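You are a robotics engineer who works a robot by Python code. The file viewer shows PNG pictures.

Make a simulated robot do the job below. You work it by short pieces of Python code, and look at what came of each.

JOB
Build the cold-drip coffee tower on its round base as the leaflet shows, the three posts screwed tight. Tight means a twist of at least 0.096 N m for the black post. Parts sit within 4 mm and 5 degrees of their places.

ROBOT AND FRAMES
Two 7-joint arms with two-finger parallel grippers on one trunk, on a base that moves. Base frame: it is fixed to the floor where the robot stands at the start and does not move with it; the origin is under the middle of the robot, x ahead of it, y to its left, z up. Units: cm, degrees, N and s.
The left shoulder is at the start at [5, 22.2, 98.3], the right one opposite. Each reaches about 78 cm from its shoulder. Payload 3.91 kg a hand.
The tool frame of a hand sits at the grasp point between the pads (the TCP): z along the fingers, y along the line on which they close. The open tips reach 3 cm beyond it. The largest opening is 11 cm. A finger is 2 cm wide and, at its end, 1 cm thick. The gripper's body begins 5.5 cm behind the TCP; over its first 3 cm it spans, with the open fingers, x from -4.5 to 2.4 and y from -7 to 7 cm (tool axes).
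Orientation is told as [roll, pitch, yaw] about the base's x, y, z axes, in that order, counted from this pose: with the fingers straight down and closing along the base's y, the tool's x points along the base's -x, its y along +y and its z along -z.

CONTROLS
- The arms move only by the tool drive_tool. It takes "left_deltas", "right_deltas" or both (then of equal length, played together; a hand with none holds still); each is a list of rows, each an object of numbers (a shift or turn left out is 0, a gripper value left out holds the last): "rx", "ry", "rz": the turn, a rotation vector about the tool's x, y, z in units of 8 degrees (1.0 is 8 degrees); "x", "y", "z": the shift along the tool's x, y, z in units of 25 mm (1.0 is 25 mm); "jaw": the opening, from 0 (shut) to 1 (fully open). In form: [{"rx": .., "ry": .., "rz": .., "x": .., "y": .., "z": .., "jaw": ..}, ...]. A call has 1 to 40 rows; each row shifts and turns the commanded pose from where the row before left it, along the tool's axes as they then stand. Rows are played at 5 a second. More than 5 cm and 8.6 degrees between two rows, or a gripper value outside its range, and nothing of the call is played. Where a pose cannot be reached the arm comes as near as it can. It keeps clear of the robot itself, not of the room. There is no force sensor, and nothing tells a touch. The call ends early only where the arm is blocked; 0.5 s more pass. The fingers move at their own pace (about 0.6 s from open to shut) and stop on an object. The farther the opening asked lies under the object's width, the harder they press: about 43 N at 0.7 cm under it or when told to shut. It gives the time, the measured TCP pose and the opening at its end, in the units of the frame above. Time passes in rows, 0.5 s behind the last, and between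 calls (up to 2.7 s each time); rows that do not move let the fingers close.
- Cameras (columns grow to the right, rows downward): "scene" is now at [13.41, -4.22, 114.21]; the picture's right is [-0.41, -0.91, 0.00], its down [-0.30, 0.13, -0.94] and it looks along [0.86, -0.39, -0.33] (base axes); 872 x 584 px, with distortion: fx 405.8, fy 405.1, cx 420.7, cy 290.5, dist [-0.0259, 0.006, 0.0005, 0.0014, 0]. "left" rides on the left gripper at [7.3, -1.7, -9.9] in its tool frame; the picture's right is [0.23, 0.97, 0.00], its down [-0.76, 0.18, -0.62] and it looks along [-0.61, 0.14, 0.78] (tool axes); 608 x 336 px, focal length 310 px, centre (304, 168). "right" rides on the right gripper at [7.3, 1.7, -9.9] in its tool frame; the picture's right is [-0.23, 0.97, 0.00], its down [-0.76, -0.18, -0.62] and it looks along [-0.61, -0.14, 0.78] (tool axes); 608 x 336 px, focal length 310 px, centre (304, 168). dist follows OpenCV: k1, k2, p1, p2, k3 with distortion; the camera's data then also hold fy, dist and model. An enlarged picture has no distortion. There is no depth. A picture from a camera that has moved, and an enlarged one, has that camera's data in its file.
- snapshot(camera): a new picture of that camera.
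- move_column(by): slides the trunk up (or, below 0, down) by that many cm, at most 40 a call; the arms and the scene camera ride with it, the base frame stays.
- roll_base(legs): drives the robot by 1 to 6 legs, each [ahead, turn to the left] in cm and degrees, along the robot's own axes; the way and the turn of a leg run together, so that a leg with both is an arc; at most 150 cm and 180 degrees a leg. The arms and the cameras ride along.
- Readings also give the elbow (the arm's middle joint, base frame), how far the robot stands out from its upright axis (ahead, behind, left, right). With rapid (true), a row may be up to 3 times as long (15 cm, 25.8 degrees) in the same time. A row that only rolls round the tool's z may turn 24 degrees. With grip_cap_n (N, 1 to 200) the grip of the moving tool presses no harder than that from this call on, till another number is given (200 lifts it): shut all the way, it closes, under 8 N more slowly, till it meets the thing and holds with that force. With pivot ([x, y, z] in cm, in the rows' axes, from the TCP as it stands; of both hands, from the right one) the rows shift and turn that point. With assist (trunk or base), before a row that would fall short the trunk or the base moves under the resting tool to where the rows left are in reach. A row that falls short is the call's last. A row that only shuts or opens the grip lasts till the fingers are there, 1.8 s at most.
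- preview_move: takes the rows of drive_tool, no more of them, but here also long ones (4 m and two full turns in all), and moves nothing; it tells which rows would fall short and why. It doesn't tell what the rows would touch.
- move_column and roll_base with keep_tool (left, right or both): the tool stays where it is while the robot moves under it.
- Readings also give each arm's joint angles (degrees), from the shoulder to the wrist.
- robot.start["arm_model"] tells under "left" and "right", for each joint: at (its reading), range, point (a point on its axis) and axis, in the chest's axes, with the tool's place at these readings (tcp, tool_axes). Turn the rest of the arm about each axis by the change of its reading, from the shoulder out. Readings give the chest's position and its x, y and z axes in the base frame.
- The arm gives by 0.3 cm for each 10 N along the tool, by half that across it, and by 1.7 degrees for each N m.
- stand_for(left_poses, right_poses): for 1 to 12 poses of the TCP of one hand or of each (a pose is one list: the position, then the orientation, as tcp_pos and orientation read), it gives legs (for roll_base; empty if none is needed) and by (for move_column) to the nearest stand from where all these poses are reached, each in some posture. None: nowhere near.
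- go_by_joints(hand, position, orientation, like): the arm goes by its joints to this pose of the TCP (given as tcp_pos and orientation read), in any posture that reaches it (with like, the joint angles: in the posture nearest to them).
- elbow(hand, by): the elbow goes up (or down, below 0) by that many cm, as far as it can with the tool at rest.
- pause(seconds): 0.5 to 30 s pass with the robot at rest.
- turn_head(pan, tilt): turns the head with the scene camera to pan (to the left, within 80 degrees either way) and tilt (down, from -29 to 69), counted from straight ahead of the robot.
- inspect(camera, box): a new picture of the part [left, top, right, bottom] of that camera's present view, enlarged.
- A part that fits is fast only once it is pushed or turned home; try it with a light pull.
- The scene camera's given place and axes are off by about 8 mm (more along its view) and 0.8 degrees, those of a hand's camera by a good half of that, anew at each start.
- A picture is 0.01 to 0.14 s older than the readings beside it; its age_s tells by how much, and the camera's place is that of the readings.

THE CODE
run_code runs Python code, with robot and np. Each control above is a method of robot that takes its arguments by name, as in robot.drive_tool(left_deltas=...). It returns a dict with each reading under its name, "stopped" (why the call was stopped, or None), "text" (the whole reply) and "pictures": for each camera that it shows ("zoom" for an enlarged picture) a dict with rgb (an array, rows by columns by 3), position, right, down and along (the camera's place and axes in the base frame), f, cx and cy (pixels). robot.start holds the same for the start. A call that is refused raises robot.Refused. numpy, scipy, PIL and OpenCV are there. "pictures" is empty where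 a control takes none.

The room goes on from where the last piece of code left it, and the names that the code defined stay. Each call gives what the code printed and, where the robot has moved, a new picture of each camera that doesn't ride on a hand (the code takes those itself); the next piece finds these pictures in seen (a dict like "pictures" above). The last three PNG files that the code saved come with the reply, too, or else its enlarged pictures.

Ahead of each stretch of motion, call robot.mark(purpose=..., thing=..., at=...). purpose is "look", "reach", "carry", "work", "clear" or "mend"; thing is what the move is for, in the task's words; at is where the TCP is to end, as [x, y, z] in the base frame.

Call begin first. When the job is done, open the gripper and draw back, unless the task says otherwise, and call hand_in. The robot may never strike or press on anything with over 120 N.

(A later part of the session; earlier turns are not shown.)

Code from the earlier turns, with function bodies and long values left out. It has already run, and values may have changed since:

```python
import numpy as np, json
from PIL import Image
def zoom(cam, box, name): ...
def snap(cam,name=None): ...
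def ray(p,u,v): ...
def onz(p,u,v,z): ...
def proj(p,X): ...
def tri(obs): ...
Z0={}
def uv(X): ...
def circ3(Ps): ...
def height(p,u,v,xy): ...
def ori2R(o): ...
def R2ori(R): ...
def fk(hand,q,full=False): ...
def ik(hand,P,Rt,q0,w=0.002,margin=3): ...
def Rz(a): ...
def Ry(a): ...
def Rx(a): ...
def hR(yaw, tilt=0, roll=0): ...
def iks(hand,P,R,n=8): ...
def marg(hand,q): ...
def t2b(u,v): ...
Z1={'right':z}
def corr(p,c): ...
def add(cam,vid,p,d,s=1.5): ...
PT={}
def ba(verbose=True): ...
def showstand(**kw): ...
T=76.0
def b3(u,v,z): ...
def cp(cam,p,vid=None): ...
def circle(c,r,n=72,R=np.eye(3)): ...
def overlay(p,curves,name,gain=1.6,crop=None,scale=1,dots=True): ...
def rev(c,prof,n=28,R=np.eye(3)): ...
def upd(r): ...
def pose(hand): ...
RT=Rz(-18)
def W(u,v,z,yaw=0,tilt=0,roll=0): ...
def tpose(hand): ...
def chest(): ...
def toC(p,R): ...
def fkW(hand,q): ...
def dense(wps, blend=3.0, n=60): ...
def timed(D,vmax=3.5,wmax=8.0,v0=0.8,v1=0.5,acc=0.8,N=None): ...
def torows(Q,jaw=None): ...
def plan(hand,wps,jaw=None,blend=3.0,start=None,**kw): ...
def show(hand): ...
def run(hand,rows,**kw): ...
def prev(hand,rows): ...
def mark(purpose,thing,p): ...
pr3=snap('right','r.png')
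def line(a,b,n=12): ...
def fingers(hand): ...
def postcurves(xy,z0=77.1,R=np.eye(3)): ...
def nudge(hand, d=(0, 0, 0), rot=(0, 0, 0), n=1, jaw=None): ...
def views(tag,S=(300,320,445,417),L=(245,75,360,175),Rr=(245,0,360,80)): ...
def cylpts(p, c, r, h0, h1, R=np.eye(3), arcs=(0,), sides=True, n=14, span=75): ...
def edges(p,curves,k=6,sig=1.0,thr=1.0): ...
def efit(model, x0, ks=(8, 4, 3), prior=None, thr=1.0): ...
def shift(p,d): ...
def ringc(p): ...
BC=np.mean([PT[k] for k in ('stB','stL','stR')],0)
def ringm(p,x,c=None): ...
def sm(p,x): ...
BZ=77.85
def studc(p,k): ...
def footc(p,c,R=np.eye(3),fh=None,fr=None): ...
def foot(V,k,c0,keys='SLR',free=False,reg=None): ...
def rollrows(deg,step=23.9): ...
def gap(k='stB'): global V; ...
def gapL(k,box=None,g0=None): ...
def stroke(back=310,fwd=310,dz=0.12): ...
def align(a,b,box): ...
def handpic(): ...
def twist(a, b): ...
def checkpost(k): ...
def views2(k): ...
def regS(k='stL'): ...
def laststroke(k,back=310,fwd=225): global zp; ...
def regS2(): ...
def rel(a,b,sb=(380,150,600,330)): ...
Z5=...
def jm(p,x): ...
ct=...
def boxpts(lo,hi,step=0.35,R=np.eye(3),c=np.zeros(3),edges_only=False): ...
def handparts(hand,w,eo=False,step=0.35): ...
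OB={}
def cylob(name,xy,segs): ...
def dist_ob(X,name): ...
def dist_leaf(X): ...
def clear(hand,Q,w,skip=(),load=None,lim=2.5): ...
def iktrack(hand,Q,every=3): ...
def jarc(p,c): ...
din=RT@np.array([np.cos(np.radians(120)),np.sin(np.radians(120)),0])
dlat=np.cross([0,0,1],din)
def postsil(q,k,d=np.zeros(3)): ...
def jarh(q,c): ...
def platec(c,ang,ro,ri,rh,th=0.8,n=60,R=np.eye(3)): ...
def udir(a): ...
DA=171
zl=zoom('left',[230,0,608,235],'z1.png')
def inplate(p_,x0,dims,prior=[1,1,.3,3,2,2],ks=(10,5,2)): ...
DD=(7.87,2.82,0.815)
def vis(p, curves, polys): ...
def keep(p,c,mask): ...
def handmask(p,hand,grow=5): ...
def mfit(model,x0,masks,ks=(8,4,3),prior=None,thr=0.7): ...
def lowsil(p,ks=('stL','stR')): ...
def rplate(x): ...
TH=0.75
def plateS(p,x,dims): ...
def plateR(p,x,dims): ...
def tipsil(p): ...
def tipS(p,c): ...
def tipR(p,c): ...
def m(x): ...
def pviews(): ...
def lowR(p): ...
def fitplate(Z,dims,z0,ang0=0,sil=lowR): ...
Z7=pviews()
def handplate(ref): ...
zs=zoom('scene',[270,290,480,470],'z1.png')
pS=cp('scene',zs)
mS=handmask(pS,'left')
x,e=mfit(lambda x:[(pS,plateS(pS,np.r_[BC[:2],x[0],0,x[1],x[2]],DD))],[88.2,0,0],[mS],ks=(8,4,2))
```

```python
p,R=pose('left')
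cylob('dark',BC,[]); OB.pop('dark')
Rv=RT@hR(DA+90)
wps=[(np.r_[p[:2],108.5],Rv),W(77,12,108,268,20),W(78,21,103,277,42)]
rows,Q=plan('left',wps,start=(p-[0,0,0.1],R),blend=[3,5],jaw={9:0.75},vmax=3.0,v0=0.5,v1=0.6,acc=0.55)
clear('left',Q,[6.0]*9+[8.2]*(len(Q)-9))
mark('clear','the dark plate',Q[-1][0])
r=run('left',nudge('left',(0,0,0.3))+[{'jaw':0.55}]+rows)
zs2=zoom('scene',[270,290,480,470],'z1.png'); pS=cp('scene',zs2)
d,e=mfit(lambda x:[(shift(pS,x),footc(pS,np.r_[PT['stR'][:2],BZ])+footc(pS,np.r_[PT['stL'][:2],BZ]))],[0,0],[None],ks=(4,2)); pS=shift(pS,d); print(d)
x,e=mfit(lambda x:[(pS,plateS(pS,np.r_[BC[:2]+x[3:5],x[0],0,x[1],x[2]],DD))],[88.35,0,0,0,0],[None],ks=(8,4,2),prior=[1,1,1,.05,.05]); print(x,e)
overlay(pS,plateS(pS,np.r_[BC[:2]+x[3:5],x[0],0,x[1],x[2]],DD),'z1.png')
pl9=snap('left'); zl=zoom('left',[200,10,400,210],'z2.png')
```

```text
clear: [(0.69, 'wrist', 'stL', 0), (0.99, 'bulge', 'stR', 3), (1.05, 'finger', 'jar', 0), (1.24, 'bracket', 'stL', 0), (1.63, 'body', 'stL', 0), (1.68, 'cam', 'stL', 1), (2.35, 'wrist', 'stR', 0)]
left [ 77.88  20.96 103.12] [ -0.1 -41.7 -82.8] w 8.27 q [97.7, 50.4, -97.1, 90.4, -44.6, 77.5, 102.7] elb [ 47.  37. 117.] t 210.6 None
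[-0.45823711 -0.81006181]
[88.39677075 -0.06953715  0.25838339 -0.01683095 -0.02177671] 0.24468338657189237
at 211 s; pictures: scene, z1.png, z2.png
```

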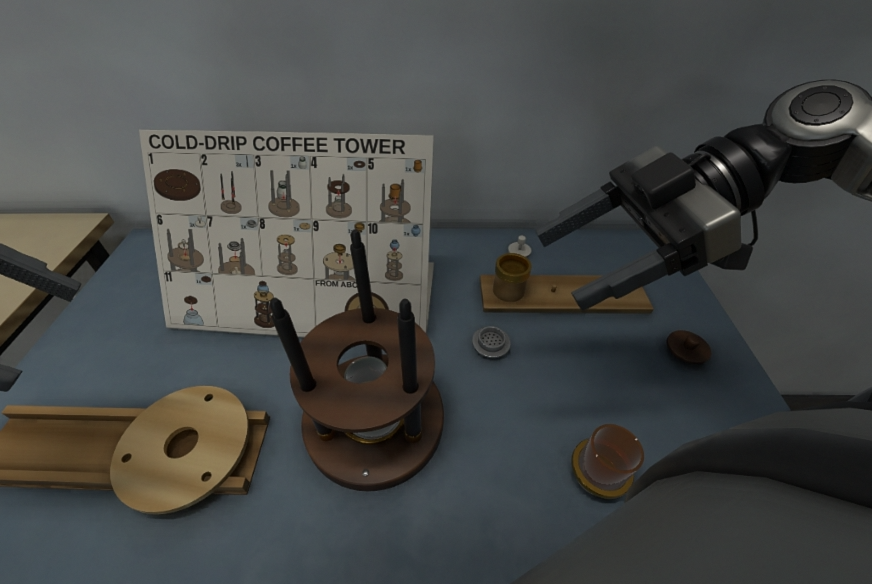

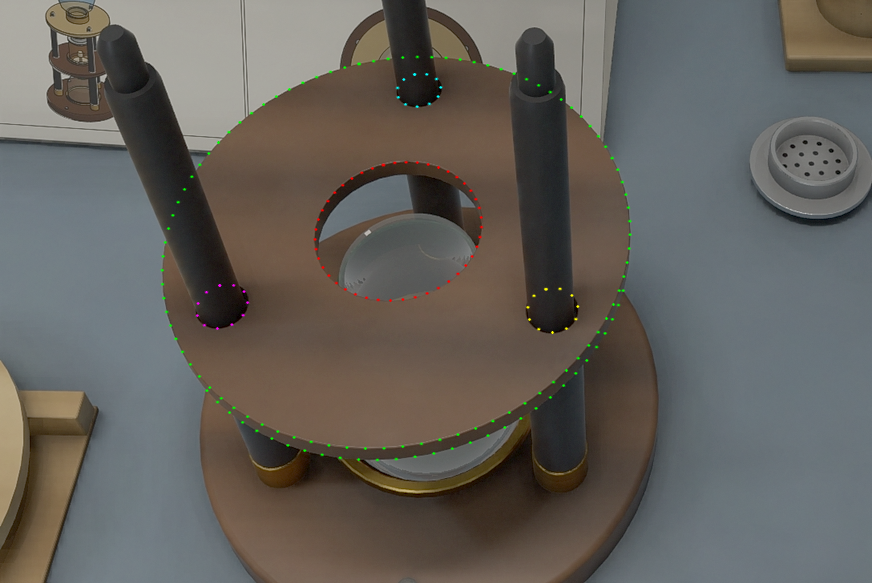

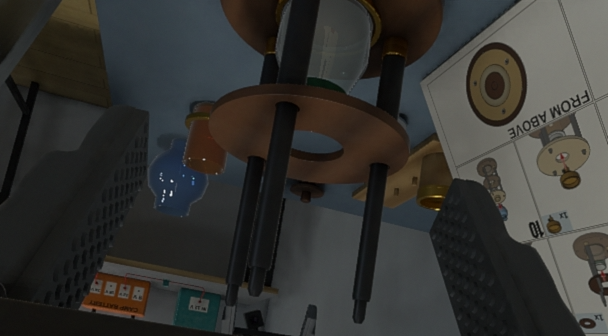

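```python
DZ=88.38; cylob('darkp',BC,[(DZ,DZ+TH,7.87)])
gl,e=tri([(cp('scene',Z0['cup'],'s0'),659,129),(cp('scene',Z1['right'],'s1'),590,346),(cp('right',pr3,'r3'),424,189)]); print('globe top',uv(gl).round(2),e)
cylob('globe',gl,[(T,gl[2],2.7),(T+2,gl[2]-2,4.8)])
CC=np.r_[ct[:2],T]; RC=RT@hR(128,60,0); RC2=RT@hR(120,60,0)
GC=CC+[0,0,5.8]-2*RC[:,2]
wps=[(GC-9*RC[:,2]+[0,0,3],RC),(GC-4.5*RC[:,2],RC)]
rows,Q=plan('right',wps,blend=3,vmax=3.0,v0=0.7,v1=0.6,acc=0.6)
PC=np.r_[BC[:2],DZ+TH-1.9+5.8]-2*RC2[:,2]
Q2=timed(dense([Q[-1],(GC,RC)],1)); Q3=timed(dense([(GC,RC),(GC+[0,0,5],RC),(PC-17*din+[0,0,3.2],RC2),(PC+[0,0,3.0],RC2),(PC,RC2)],2))
clear('right',Q+Q2,7.9); clear('right',Q3,5.4,skip=('cup',))
prev('right',rows+torows(Q2)+torows(Q3))
```

```text
globe top [ 76.7  -47.5   84.71] [1.2100523923310056, 0.7904465504814855, 1.9382278430638789]
clear: [(1.03, 'body', 'globe', 15), (1.25, 'finger', 'cup', 15), (1.45, 'cam', 'globe', 16), (2.21, 'finger', 'globe', 13)]
clear: [(0.55, 'finger', 'stB', 16), (0.55, 'finger', 'stR', 14), (1.03, 'body', 'globe', 0), (1.45, 'cam', 'globe', 1), (1.7, 'body', 'stB', 15), (1.74, 'body', 'stR', 16)]
31 rows: every row is in reach
at 211 s; pictures: scene
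```

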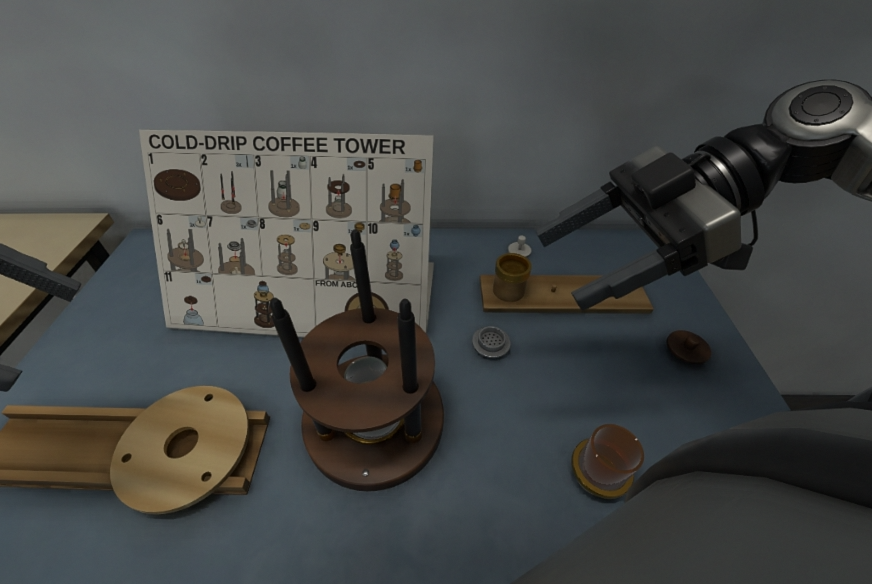

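```python
zg=zoom('left',[220,65,310,135],'z1.png')
gl,e=tri([(cp('scene',Z0['cup'],'s0'),659,129),(cp('scene',Z1['right'],'s1'),590,346),(cp('left',zl),170,207)]); print('globe top',uv(gl).round(2),e)
GLB=[(0,2.0),(1.6,2.0),(3.2,3.8),(5.5,4.6),(8,3.8),(gl[2]-T-1.7,2.65),(gl[2]-T,2.65)]
a=overlay(cp('scene',Z0['cup'],'s0'),rev(np.r_[gl[:2],T],GLB,40),None,crop=(450,70,830,480)); b=overlay(cp('left',zg),rev(np.r_[gl[:2],T],GLB,40),None,crop=(100,0,500,336),scale=410/336)
Image.fromarray(np.hstack([a,b[:410]])).save('z1.png')
```

```text
globe top [ 73.78 -46.28  86.51] [0.214545652213809, 0.22484335474718042, 0.4330675089122892]
at 211 s; pictures: z1.png
```

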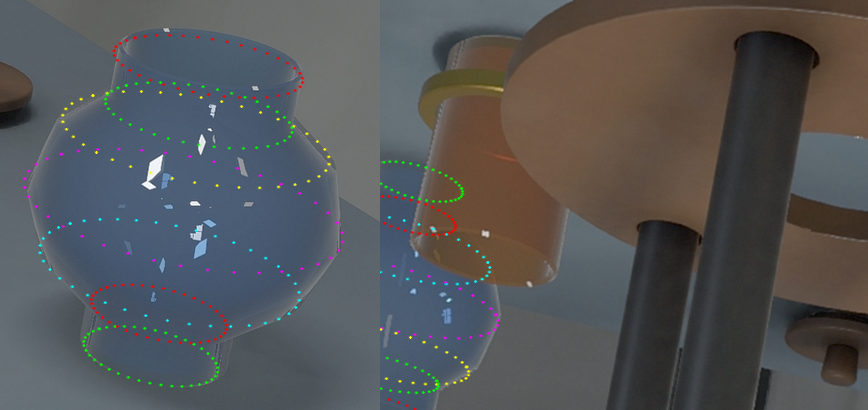

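```python
gl=b3(73.6,-46.5,86.7); cylob('globe',gl,[(T,gl[2]+.2,2.8),(T+2,gl[2]-2,4.8)])
RC=RT@hR(135,60,0); GC=CC+[0,0,5.8]-2*RC[:,2]
wps=[(GC-9*RC[:,2]+[0,0,3],RC),(GC-4.5*RC[:,2],RC)]
rows,Q=plan('right',wps,blend=3,vmax=3.0,v0=0.7,v1=0.6,acc=0.6)
Q2=timed(dense([Q[-1],(GC,RC)],1)); Q3=timed(dense([(GC,RC),(GC+[0,0,5],RC),(PC-17*din+[0,0,3.2],RC2),(PC+[0,0,3.0],RC2),(PC,RC2)],2))
clear('right',Q+Q2,7.9,lim=4); r=prev('right',rows+torows(Q2)+torows(Q3))
mark('reach','the orange cup',GC)
r=run('right',rows)
pr9=snap('right','r.png'); zs=zoom('scene',[545,405,690,502],'z2.png')
```

```text
clear: [(1.25, 'finger', 'cup', 15), (1.67, 'body', 'globe', 16), (1.87, 'finger', 'globe', 15), (3.43, 'cam', 'table', 16), (3.67, 'cam', 'lid', 12)]
31 rows: every row is in reach
right [ 80.86 -36.54  85.17] [ -0.7 -59.9 135.8] w 7.94 q [84.9, 98.7, -127.8, 100.5, 141.8, -77.7, -132.2] elb [ 74. -58. 114.] t 213.2 None
at 213 s; pictures: scene, r.png, z2.png
```

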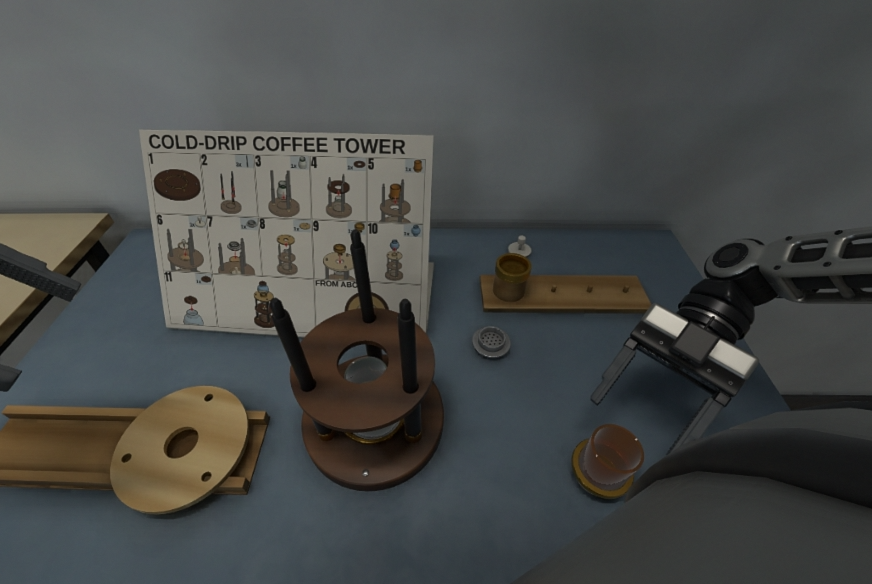

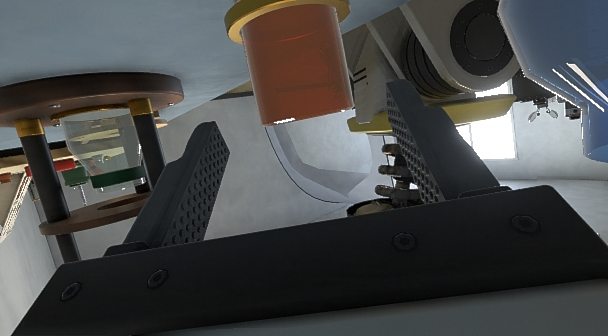

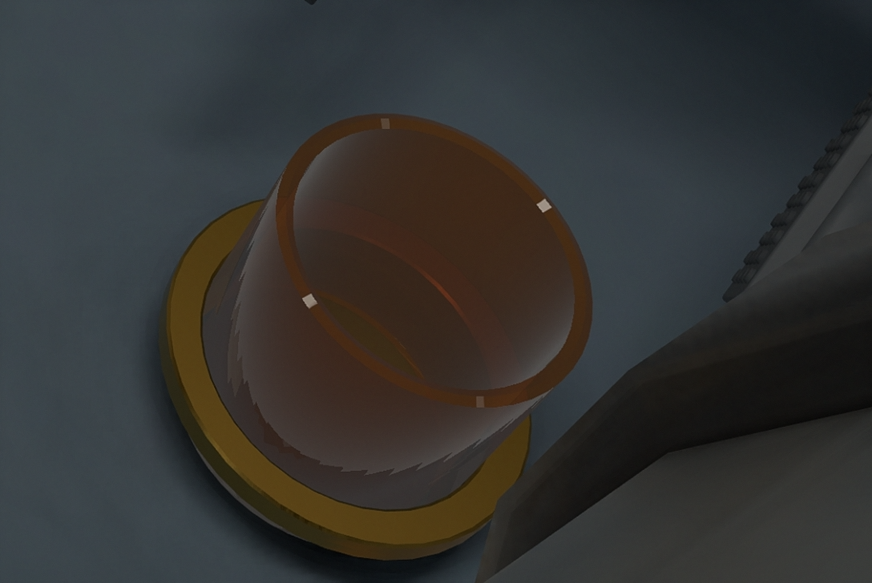

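```python
zr=zoom('right',[195,0,405,140],'z1.png')
pc=[cp('scene',zs),cp('right',zr),cp('scene',Z0['cup'],'s0'),cp('left',Z5['Lcup'])]
def cupm(p,c,d,full=True):
    ro,ri,h,rf,f0,f1=d
    top=[circle(c+[0,0,h],ro,60),circle(c+[0,0,h],ri,60)] if p['position'][2]>c[2]+h+20 else cylpts(p,c,ro,3,h-.2,arcs=(h,),n=20)
    return top+cylpts(p,c,rf,f0,f1,arcs=(f0,f1),sides=False,n=24)
x,e=mfit(lambda x:[(p,cupm(p,np.r_[x[:2],T],x[2:])) for p in pc[:3]],np.r_[ct[:2],2.7,2.42,7.4,3.35,1.9,2.5],[None]*3,ks=(7,4,2)); print(uv(np.r_[x[:2],T]).round(2),x[2:].round(2),e)
CD=x[2:]; CC=np.r_[x[:2],T]
overlay(pc[0],cupm(pc[0],CC,CD),'z2.png'); _=overlay(pc[1],cupm(pc[1],CC,CD),'z1.png',scale=1.4)
GC=CC+[0,0,5.8]-2*RC[:,2]
rows,Q=plan('right',[(GC,RC)],vmax=1.5,v0=0.6,v1=0.4,acc=0.5)
r=run('right',rows+[{'jaw':0.0}],grip_cap_n=22)
p,R=pose('right'); CH=R.T@(CC-p); print(CH)
pr10=snap('right','r.png')
```

```text
[ 76.87 -32.61  76.  ] [2.69 2.39 7.39 3.38 1.68 2.34] 0.20654930087012327
right [ 78.12 -33.83  82.58] [  0.1 -60.5 134.6] w 5.27 q [80.9, 94.2, -132.5, 104.2, 144.6, -66.9, -135.2] elb [ 76. -57. 115.] t 215.9 None
[4.87098118 0.02724005 4.75310474]
at 216 s; pictures: scene, z2.png, z1.png, r.png
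```

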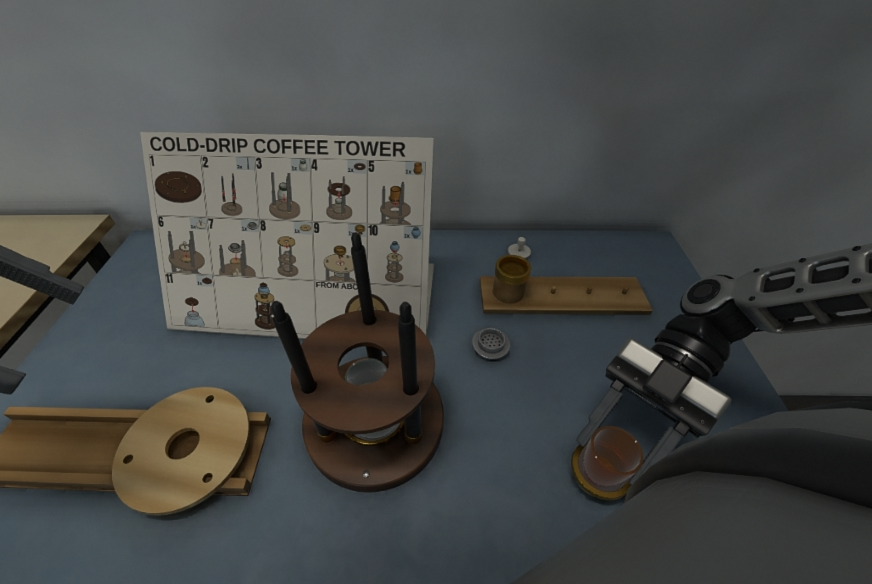

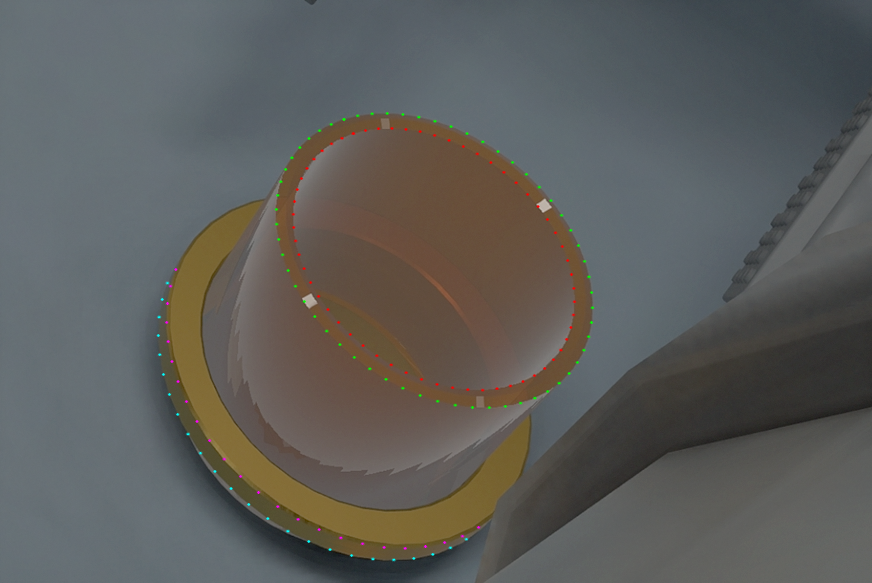

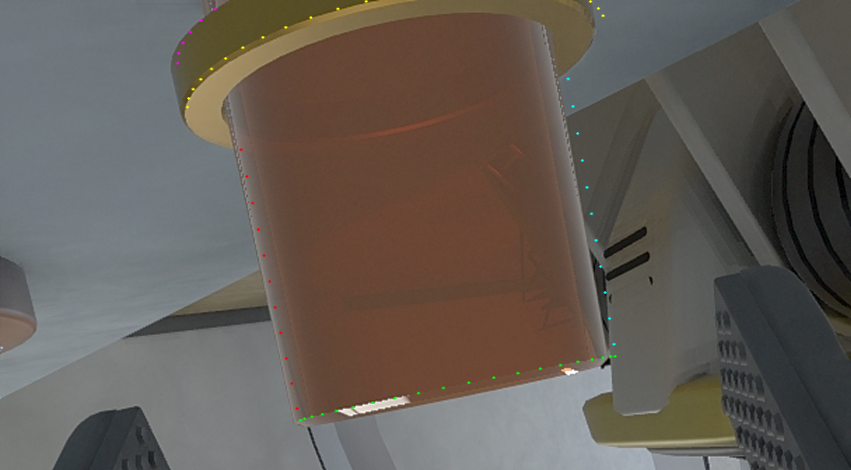

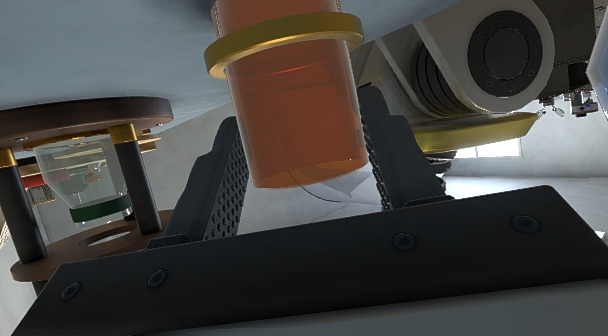

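```python
p,R=pose('right'); yaw0=np.degrees(np.arctan2(*(RT.T@R[:,2])[[1,0]])); RC2=Rz(120-yaw0)@R
PT_=DZ+TH
def cuptcp(foot_): return np.array(foot_)-RC2@CH
pre=cuptcp(np.r_[BC[:2],PT_+1.1])-8*din
wps=[(p+[0,0,6],R),(pre-7*din+[0,0,0.7],RC2),(pre,RC2)]
rows,Q=plan('right',wps,blend=[3,4],vmax=2.8,v0=0.4,v1=0.35,acc=0.45)
cuppts=(np.vstack(rev(CC,[(0,2.7),(1.7,3.4),(2.3,3.4),(5,2.7),(7.4,2.7)],40))-p)@R
clear('right',Q,5.27,skip=('cup',),load=cuppts)
mark('carry','the orange cup',cuptcp(np.r_[BC[:2],PT_-1.68]))
r=run('right',rows)
def cupfit(c0,Sbox,Lbox=None):
    z=zoom('scene',Sbox,'z1.png'); pS=cp('scene',z); mS=handmask(pS,'right')
    ref=lambda q:[circle(np.r_[BC[:2]+[-.017,-.022],PT_],7.87,120),circle(np.r_[BC[:2]+[-.017,-.022],PT_],2.82,40)]
    d,e=mfit(lambda x:[(shift(pS,x),ref(pS)[:1])],[0,0],[mS],ks=(5,3)); pS=shift(pS,d); print('S',d.round(1),round(e,2),end=' ')
    z=zoom('left',Lbox or [250,35,360,150],'z2.png'); pL=cp('left',z)
    refL=lambda q:ref(q)[1:]+cylpts(q,np.r_[BC[:2],DZ],7.87,0.1,TH-.1,arcs=(0,TH),n=40)
    d,e=mfit(lambda x:[(shift(pL,x),refL(pL))],[0,0],[None],ks=(7,4,2)); pL=shift(pL,d); print('L',d.round(1),round(e,2))
    mod=lambda x:[(pS,cupm(pS,x,CD)),(pL,cylpts(pL,x,CD[3],CD[4],CD[5],arcs=(CD[4],CD[5]),n=24)+cylpts(pL,x,2.68,3,6,arcs=((CD[2],2.69,'far'),),n=16))]
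    x,e=mfit(mod,c0,[mS,None],ks=(10,6,3,2)); print('cup foot minus centre',(uv(x)-uv(BC))[:2].round(2),'above plate',round(x[2]-PT_,2),round(e,2))
    M=mod(x); overlay(pS,M[0][1]+ref(pS),'z1.png',scale=1.1); overlay(pL,M[1][1]+refL(pL),'z2.png',scale=1.8)
    return x
p,R=pose('right'); x=cupfit(p+R@CH,[310,270,510,420],[240,35,380,150]); print('lat',(x-BC)@dlat,'to go',(BC-x)@din,'tcp lat',(p-BC)@dlat)
```

```text
clear: [(0.0, 'load', 'table', 0), (1.1, 'load', 'darkp', 17), (1.66, 'body', 'globe', 0)]
right [ 88.44 -13.33  96.86] [ -0.4 -60.4 120.6] w 5.27 q [86.7, 77.4, -104.7, 112.0, 147.2, -52.1, -88.3] elb [ 83. -52. 115.] t 219.7 None
S [-1.  -1.1] 0.65 L [-1.1 -0.9] 0.25
cup foot minus centre [ 3.85 -6.83] above plate 1.02 0.26
lat 0.08189164718851567 to go 7.834112772884079 tcp lat -0.10834739269282247
at 220 s; pictures: scene, z1.png, z2.png
```

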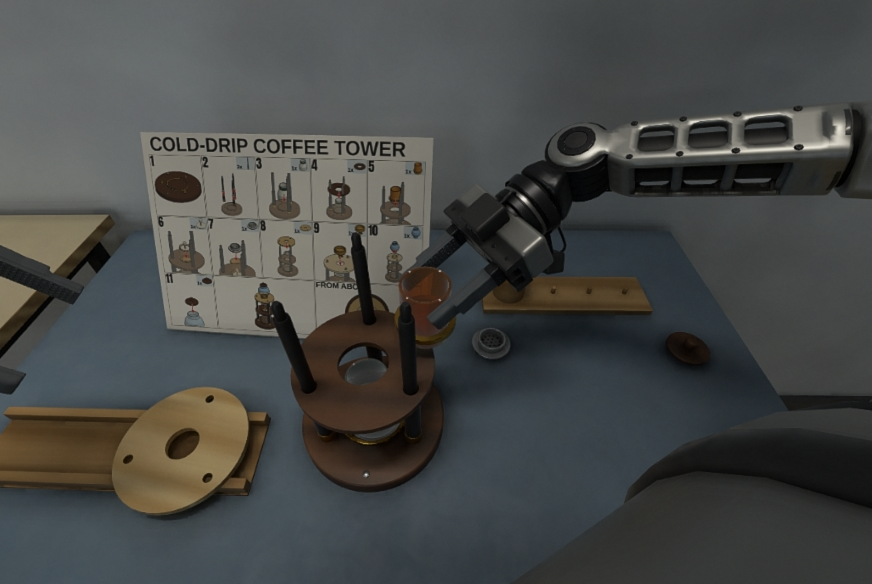

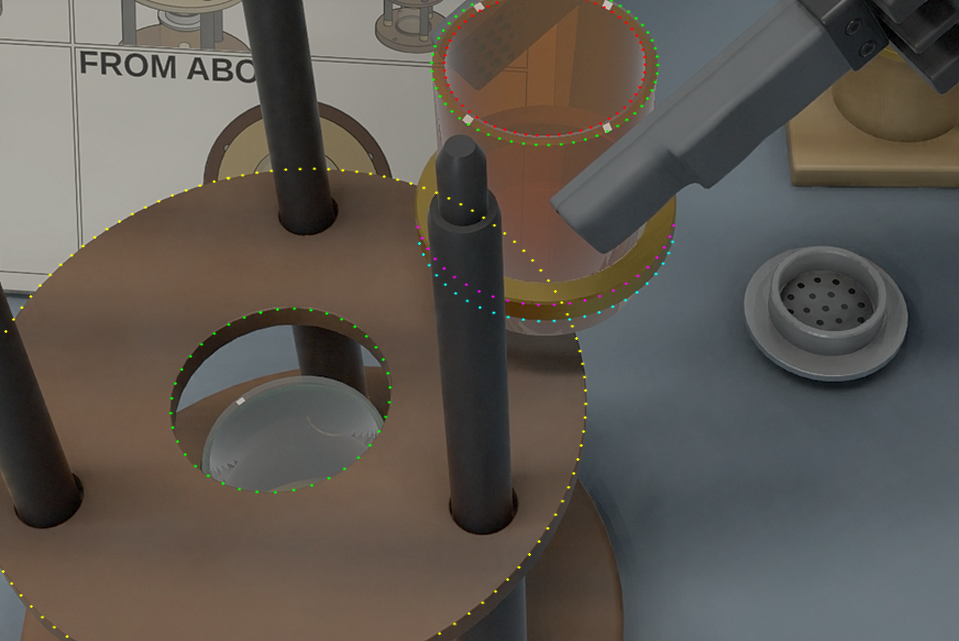

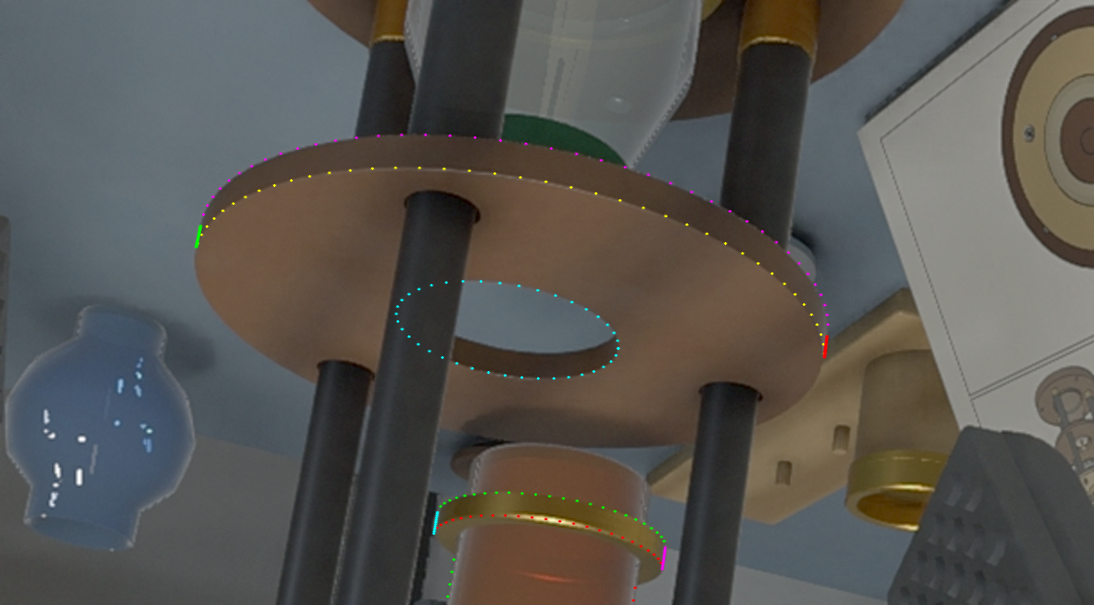

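```python
p,R=pose('right')
rows,Q=plan('right',[(p+7.83*din-0.05*dlat-[0,0,0.35],R)],vmax=1.6,v0=0.4,v1=0.25,acc=0.3)
r=run('right',rows)
x=cupfit(np.r_[BC[:2],PT_+0.65],[275,285,455,430],[240,60,380,150])
```

```text
right [84.42 -6.61 96.48] [ -0.4 -60.4 120.6] w 5.27 q [87.6, 67.2, -107.0, 117.8, 142.5, -37.9, -78.6] elb [ 87. -48. 114.] t 221.8 None
S [-0.8 -1.9] 0.5 L [-1.4 -0.8] 0.25
cup foot minus centre [-0.19  0.02] above plate 0.71 0.24
at 222 s; pictures: scene, z1.png, z2.png
```

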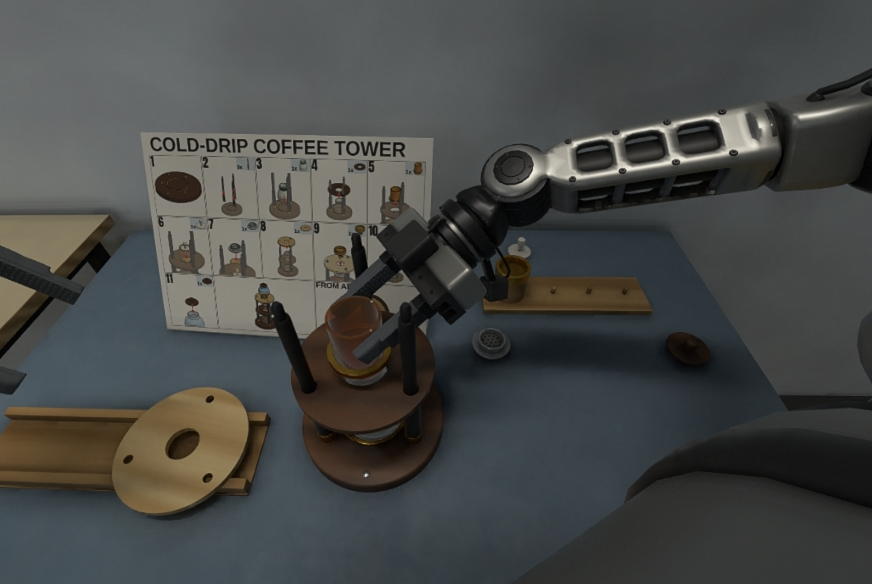

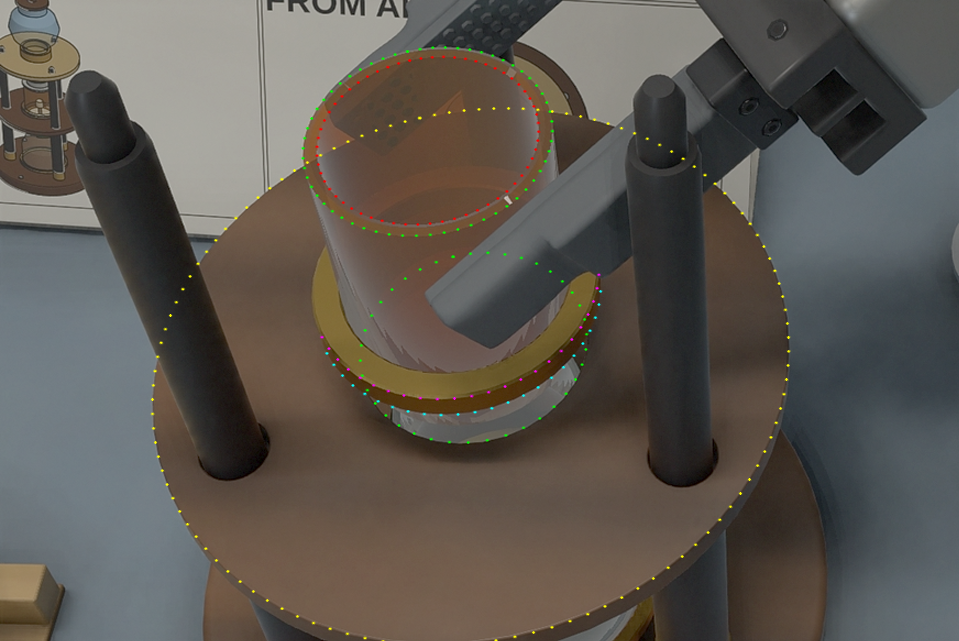

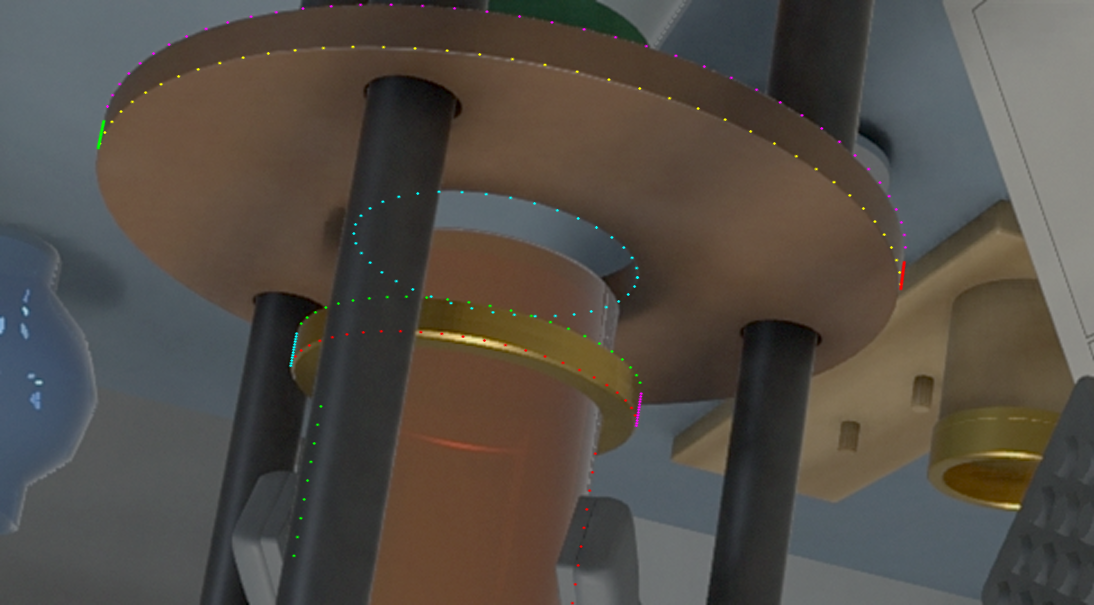

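```python
r=run('right',nudge('right',(0.14,-0.03,-0.25))+nudge('right',(0,0,-0.75),n=3))
x=cupfit(np.r_[BC[:2],PT_-0.3],[275,285,455,430],[240,60,380,150])
```

```text
right [84.73 -6.51 95.54] [ -0.4 -60.4 120.6] w 5.27 q [90.0, 66.5, -111.1, 116.9, 145.4, -37.0, -82.1] elb [ 87. -47. 114.] t 223.0 None
S [-0.9 -2.2] 0.46 L [-1.2 -0.6] 0.26
cup foot minus centre [ 0.07 -0.07] above plate -0.29 0.32
at 223 s; pictures: scene, z1.png, z2.png
```

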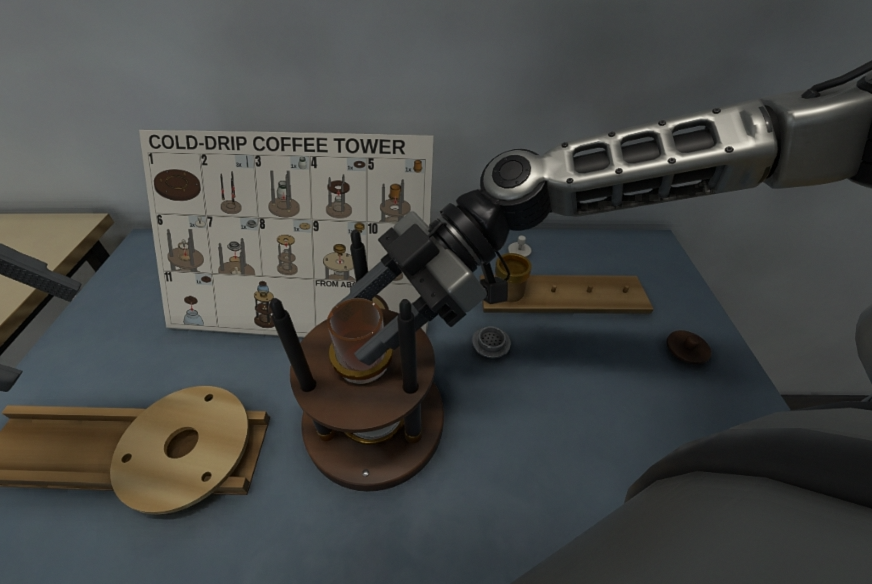

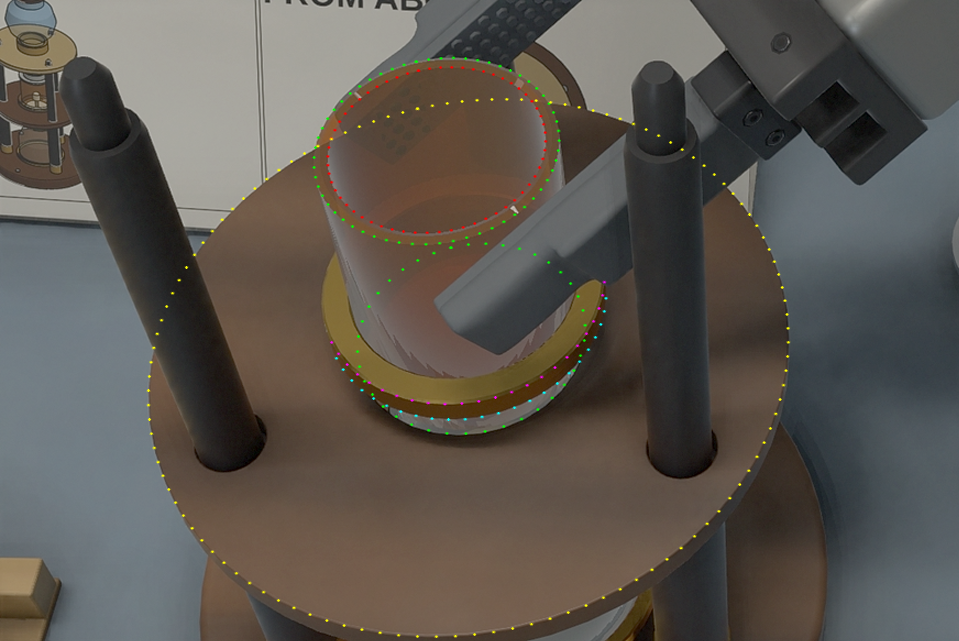

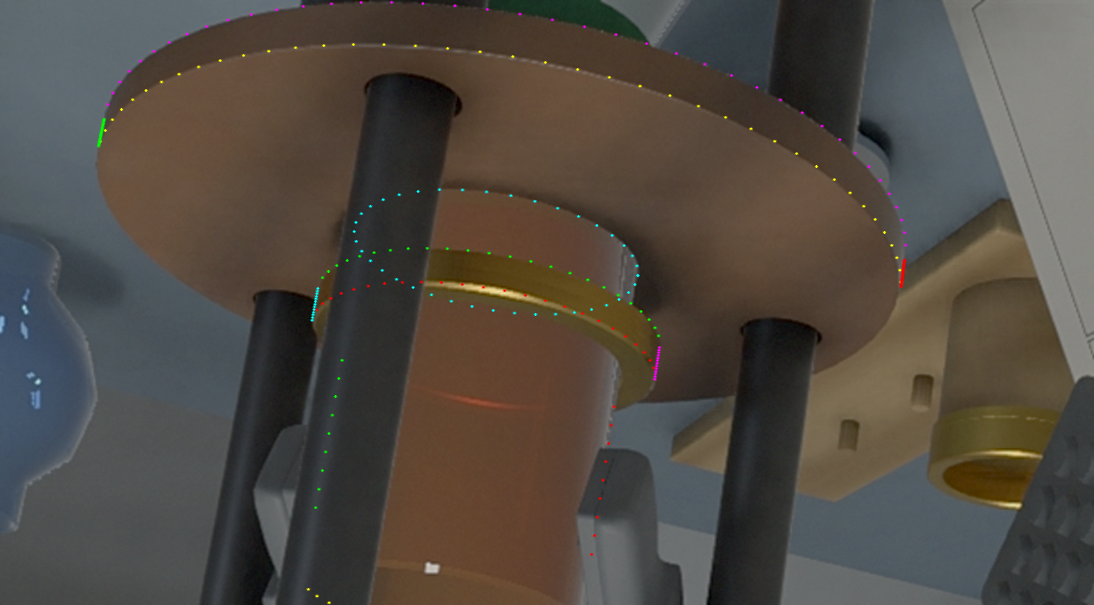

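```python
r=run('right',nudge('right',(-0.04,0.03,-1.1),n=2)+nudge('right',(0,0,-0.4),n=2))
x=cupfit(np.r_[BC[:2],PT_-1.68],[275,285,455,430],[240,60,380,150])
```

```text
right [84.61 -6.68 94.13] [ -0.3 -60.6 120.5] w 5.27 q [87.1, 66.0, -110.5, 115.7, 145.9, -36.5, -84.7] elb [ 87. -47. 114.] t 224.1 None
S [-0.6 -2.4] 0.46 L [-1.1 -0.6] 0.26
cup foot minus centre [ 0.1  -0.14] above plate -1.67 0.27
at 224 s; pictures: scene, z1.png, z2.png
```

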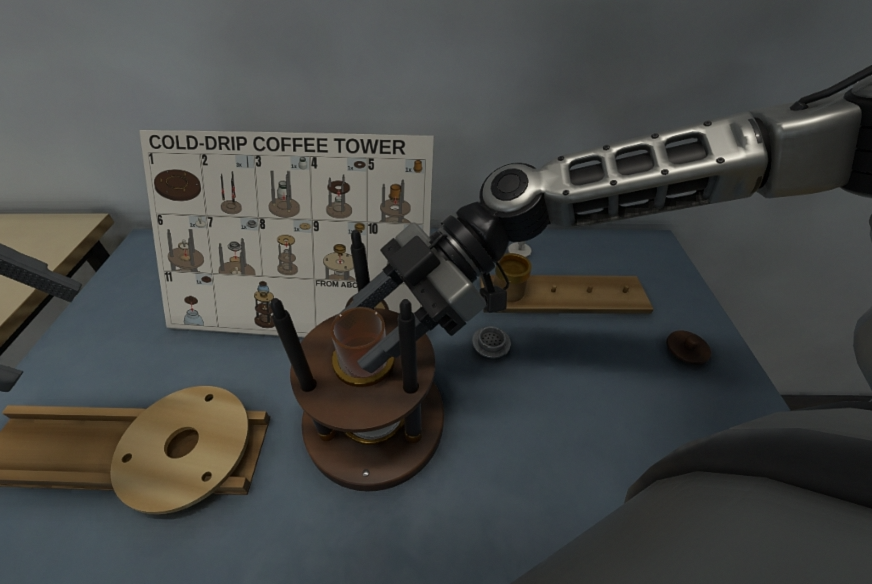

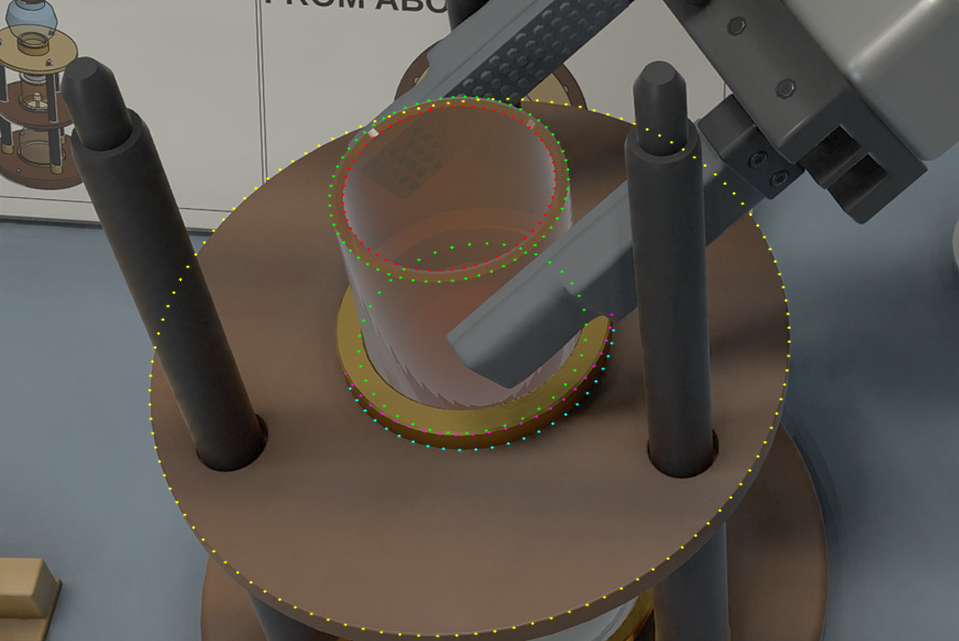

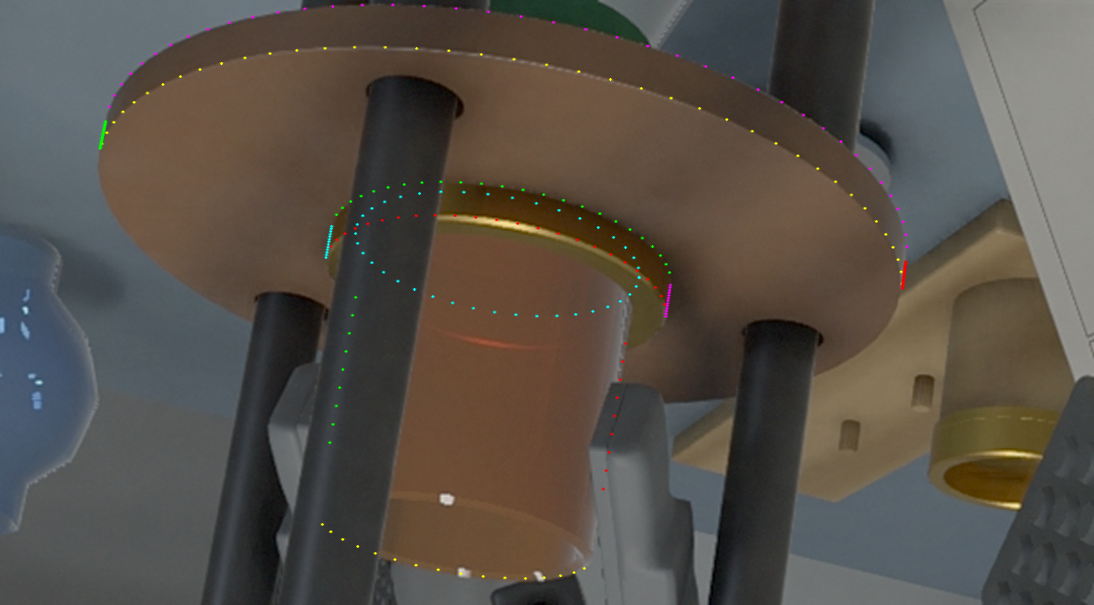

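```python
a=overlay(pc[0],[circle(CC+[0,0,h],r_,70) for h,r_ in ((2.0,2.39),(2.5,2.39),(3.0,2.39))],None,crop=(240,100,620,440),scale=2,gain=2.2)
b=overlay(pc[1],[circle(CC+[0,0,h],r_,70) for h,r_ in ((2.0,2.39),(2.5,2.39),(3.0,2.39))],None,crop=(140,0,440,200),scale=2.5,gain=1.8)
Image.fromarray(a).save('z1.png'); Image.fromarray(b).save('z2.png')
z=zoom('right',[215,0,400,125],'z3.png')
```

```text
at 224 s; pictures: z1.png, z2.png, z3.png
```

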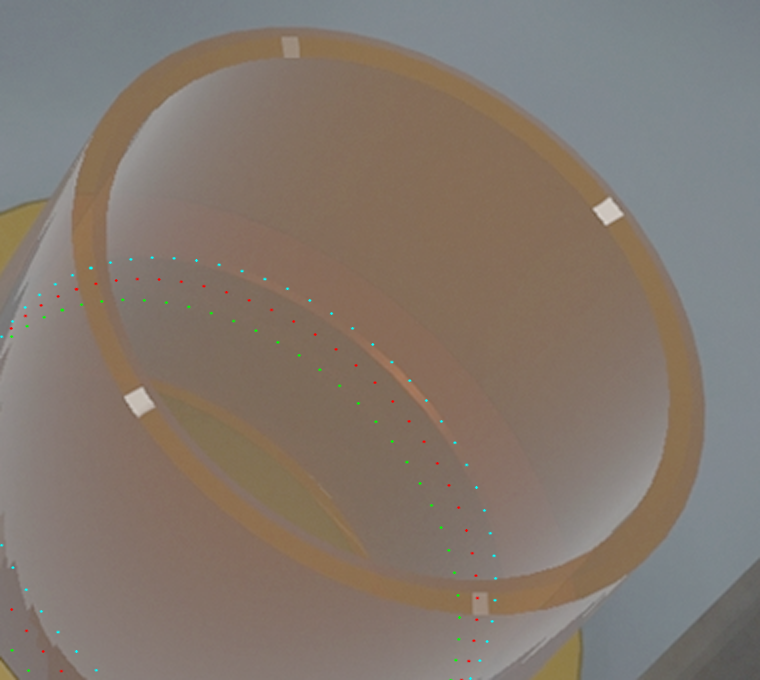

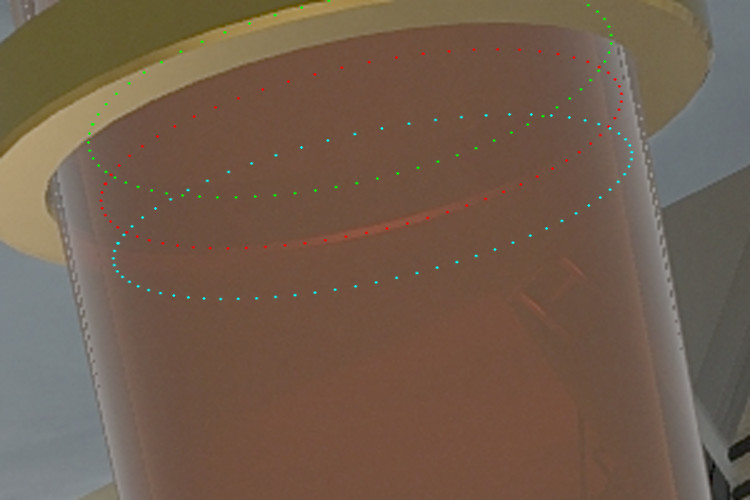

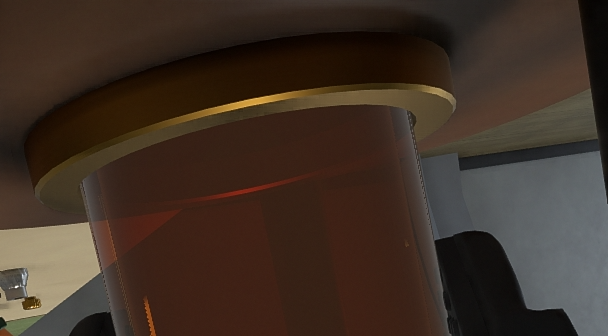

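```python
z=zoom('scene',[150,205,275,289],'z1.png'); Image.fromarray(overlay(z,[],None,scale=1.5,gain=1.4)).save('z1.png')
z=zoom('scene',[205,265,325,345],'z2.png'); Image.fromarray(overlay(z,[],None,scale=2,gain=1.6,crop=(280,100,580,470))).save('z2.png')
z=zoom('scene',[470,215,590,295],'z3.png')
```

```text
at 224 s; pictures: z1.png, z2.png, z3.png
```

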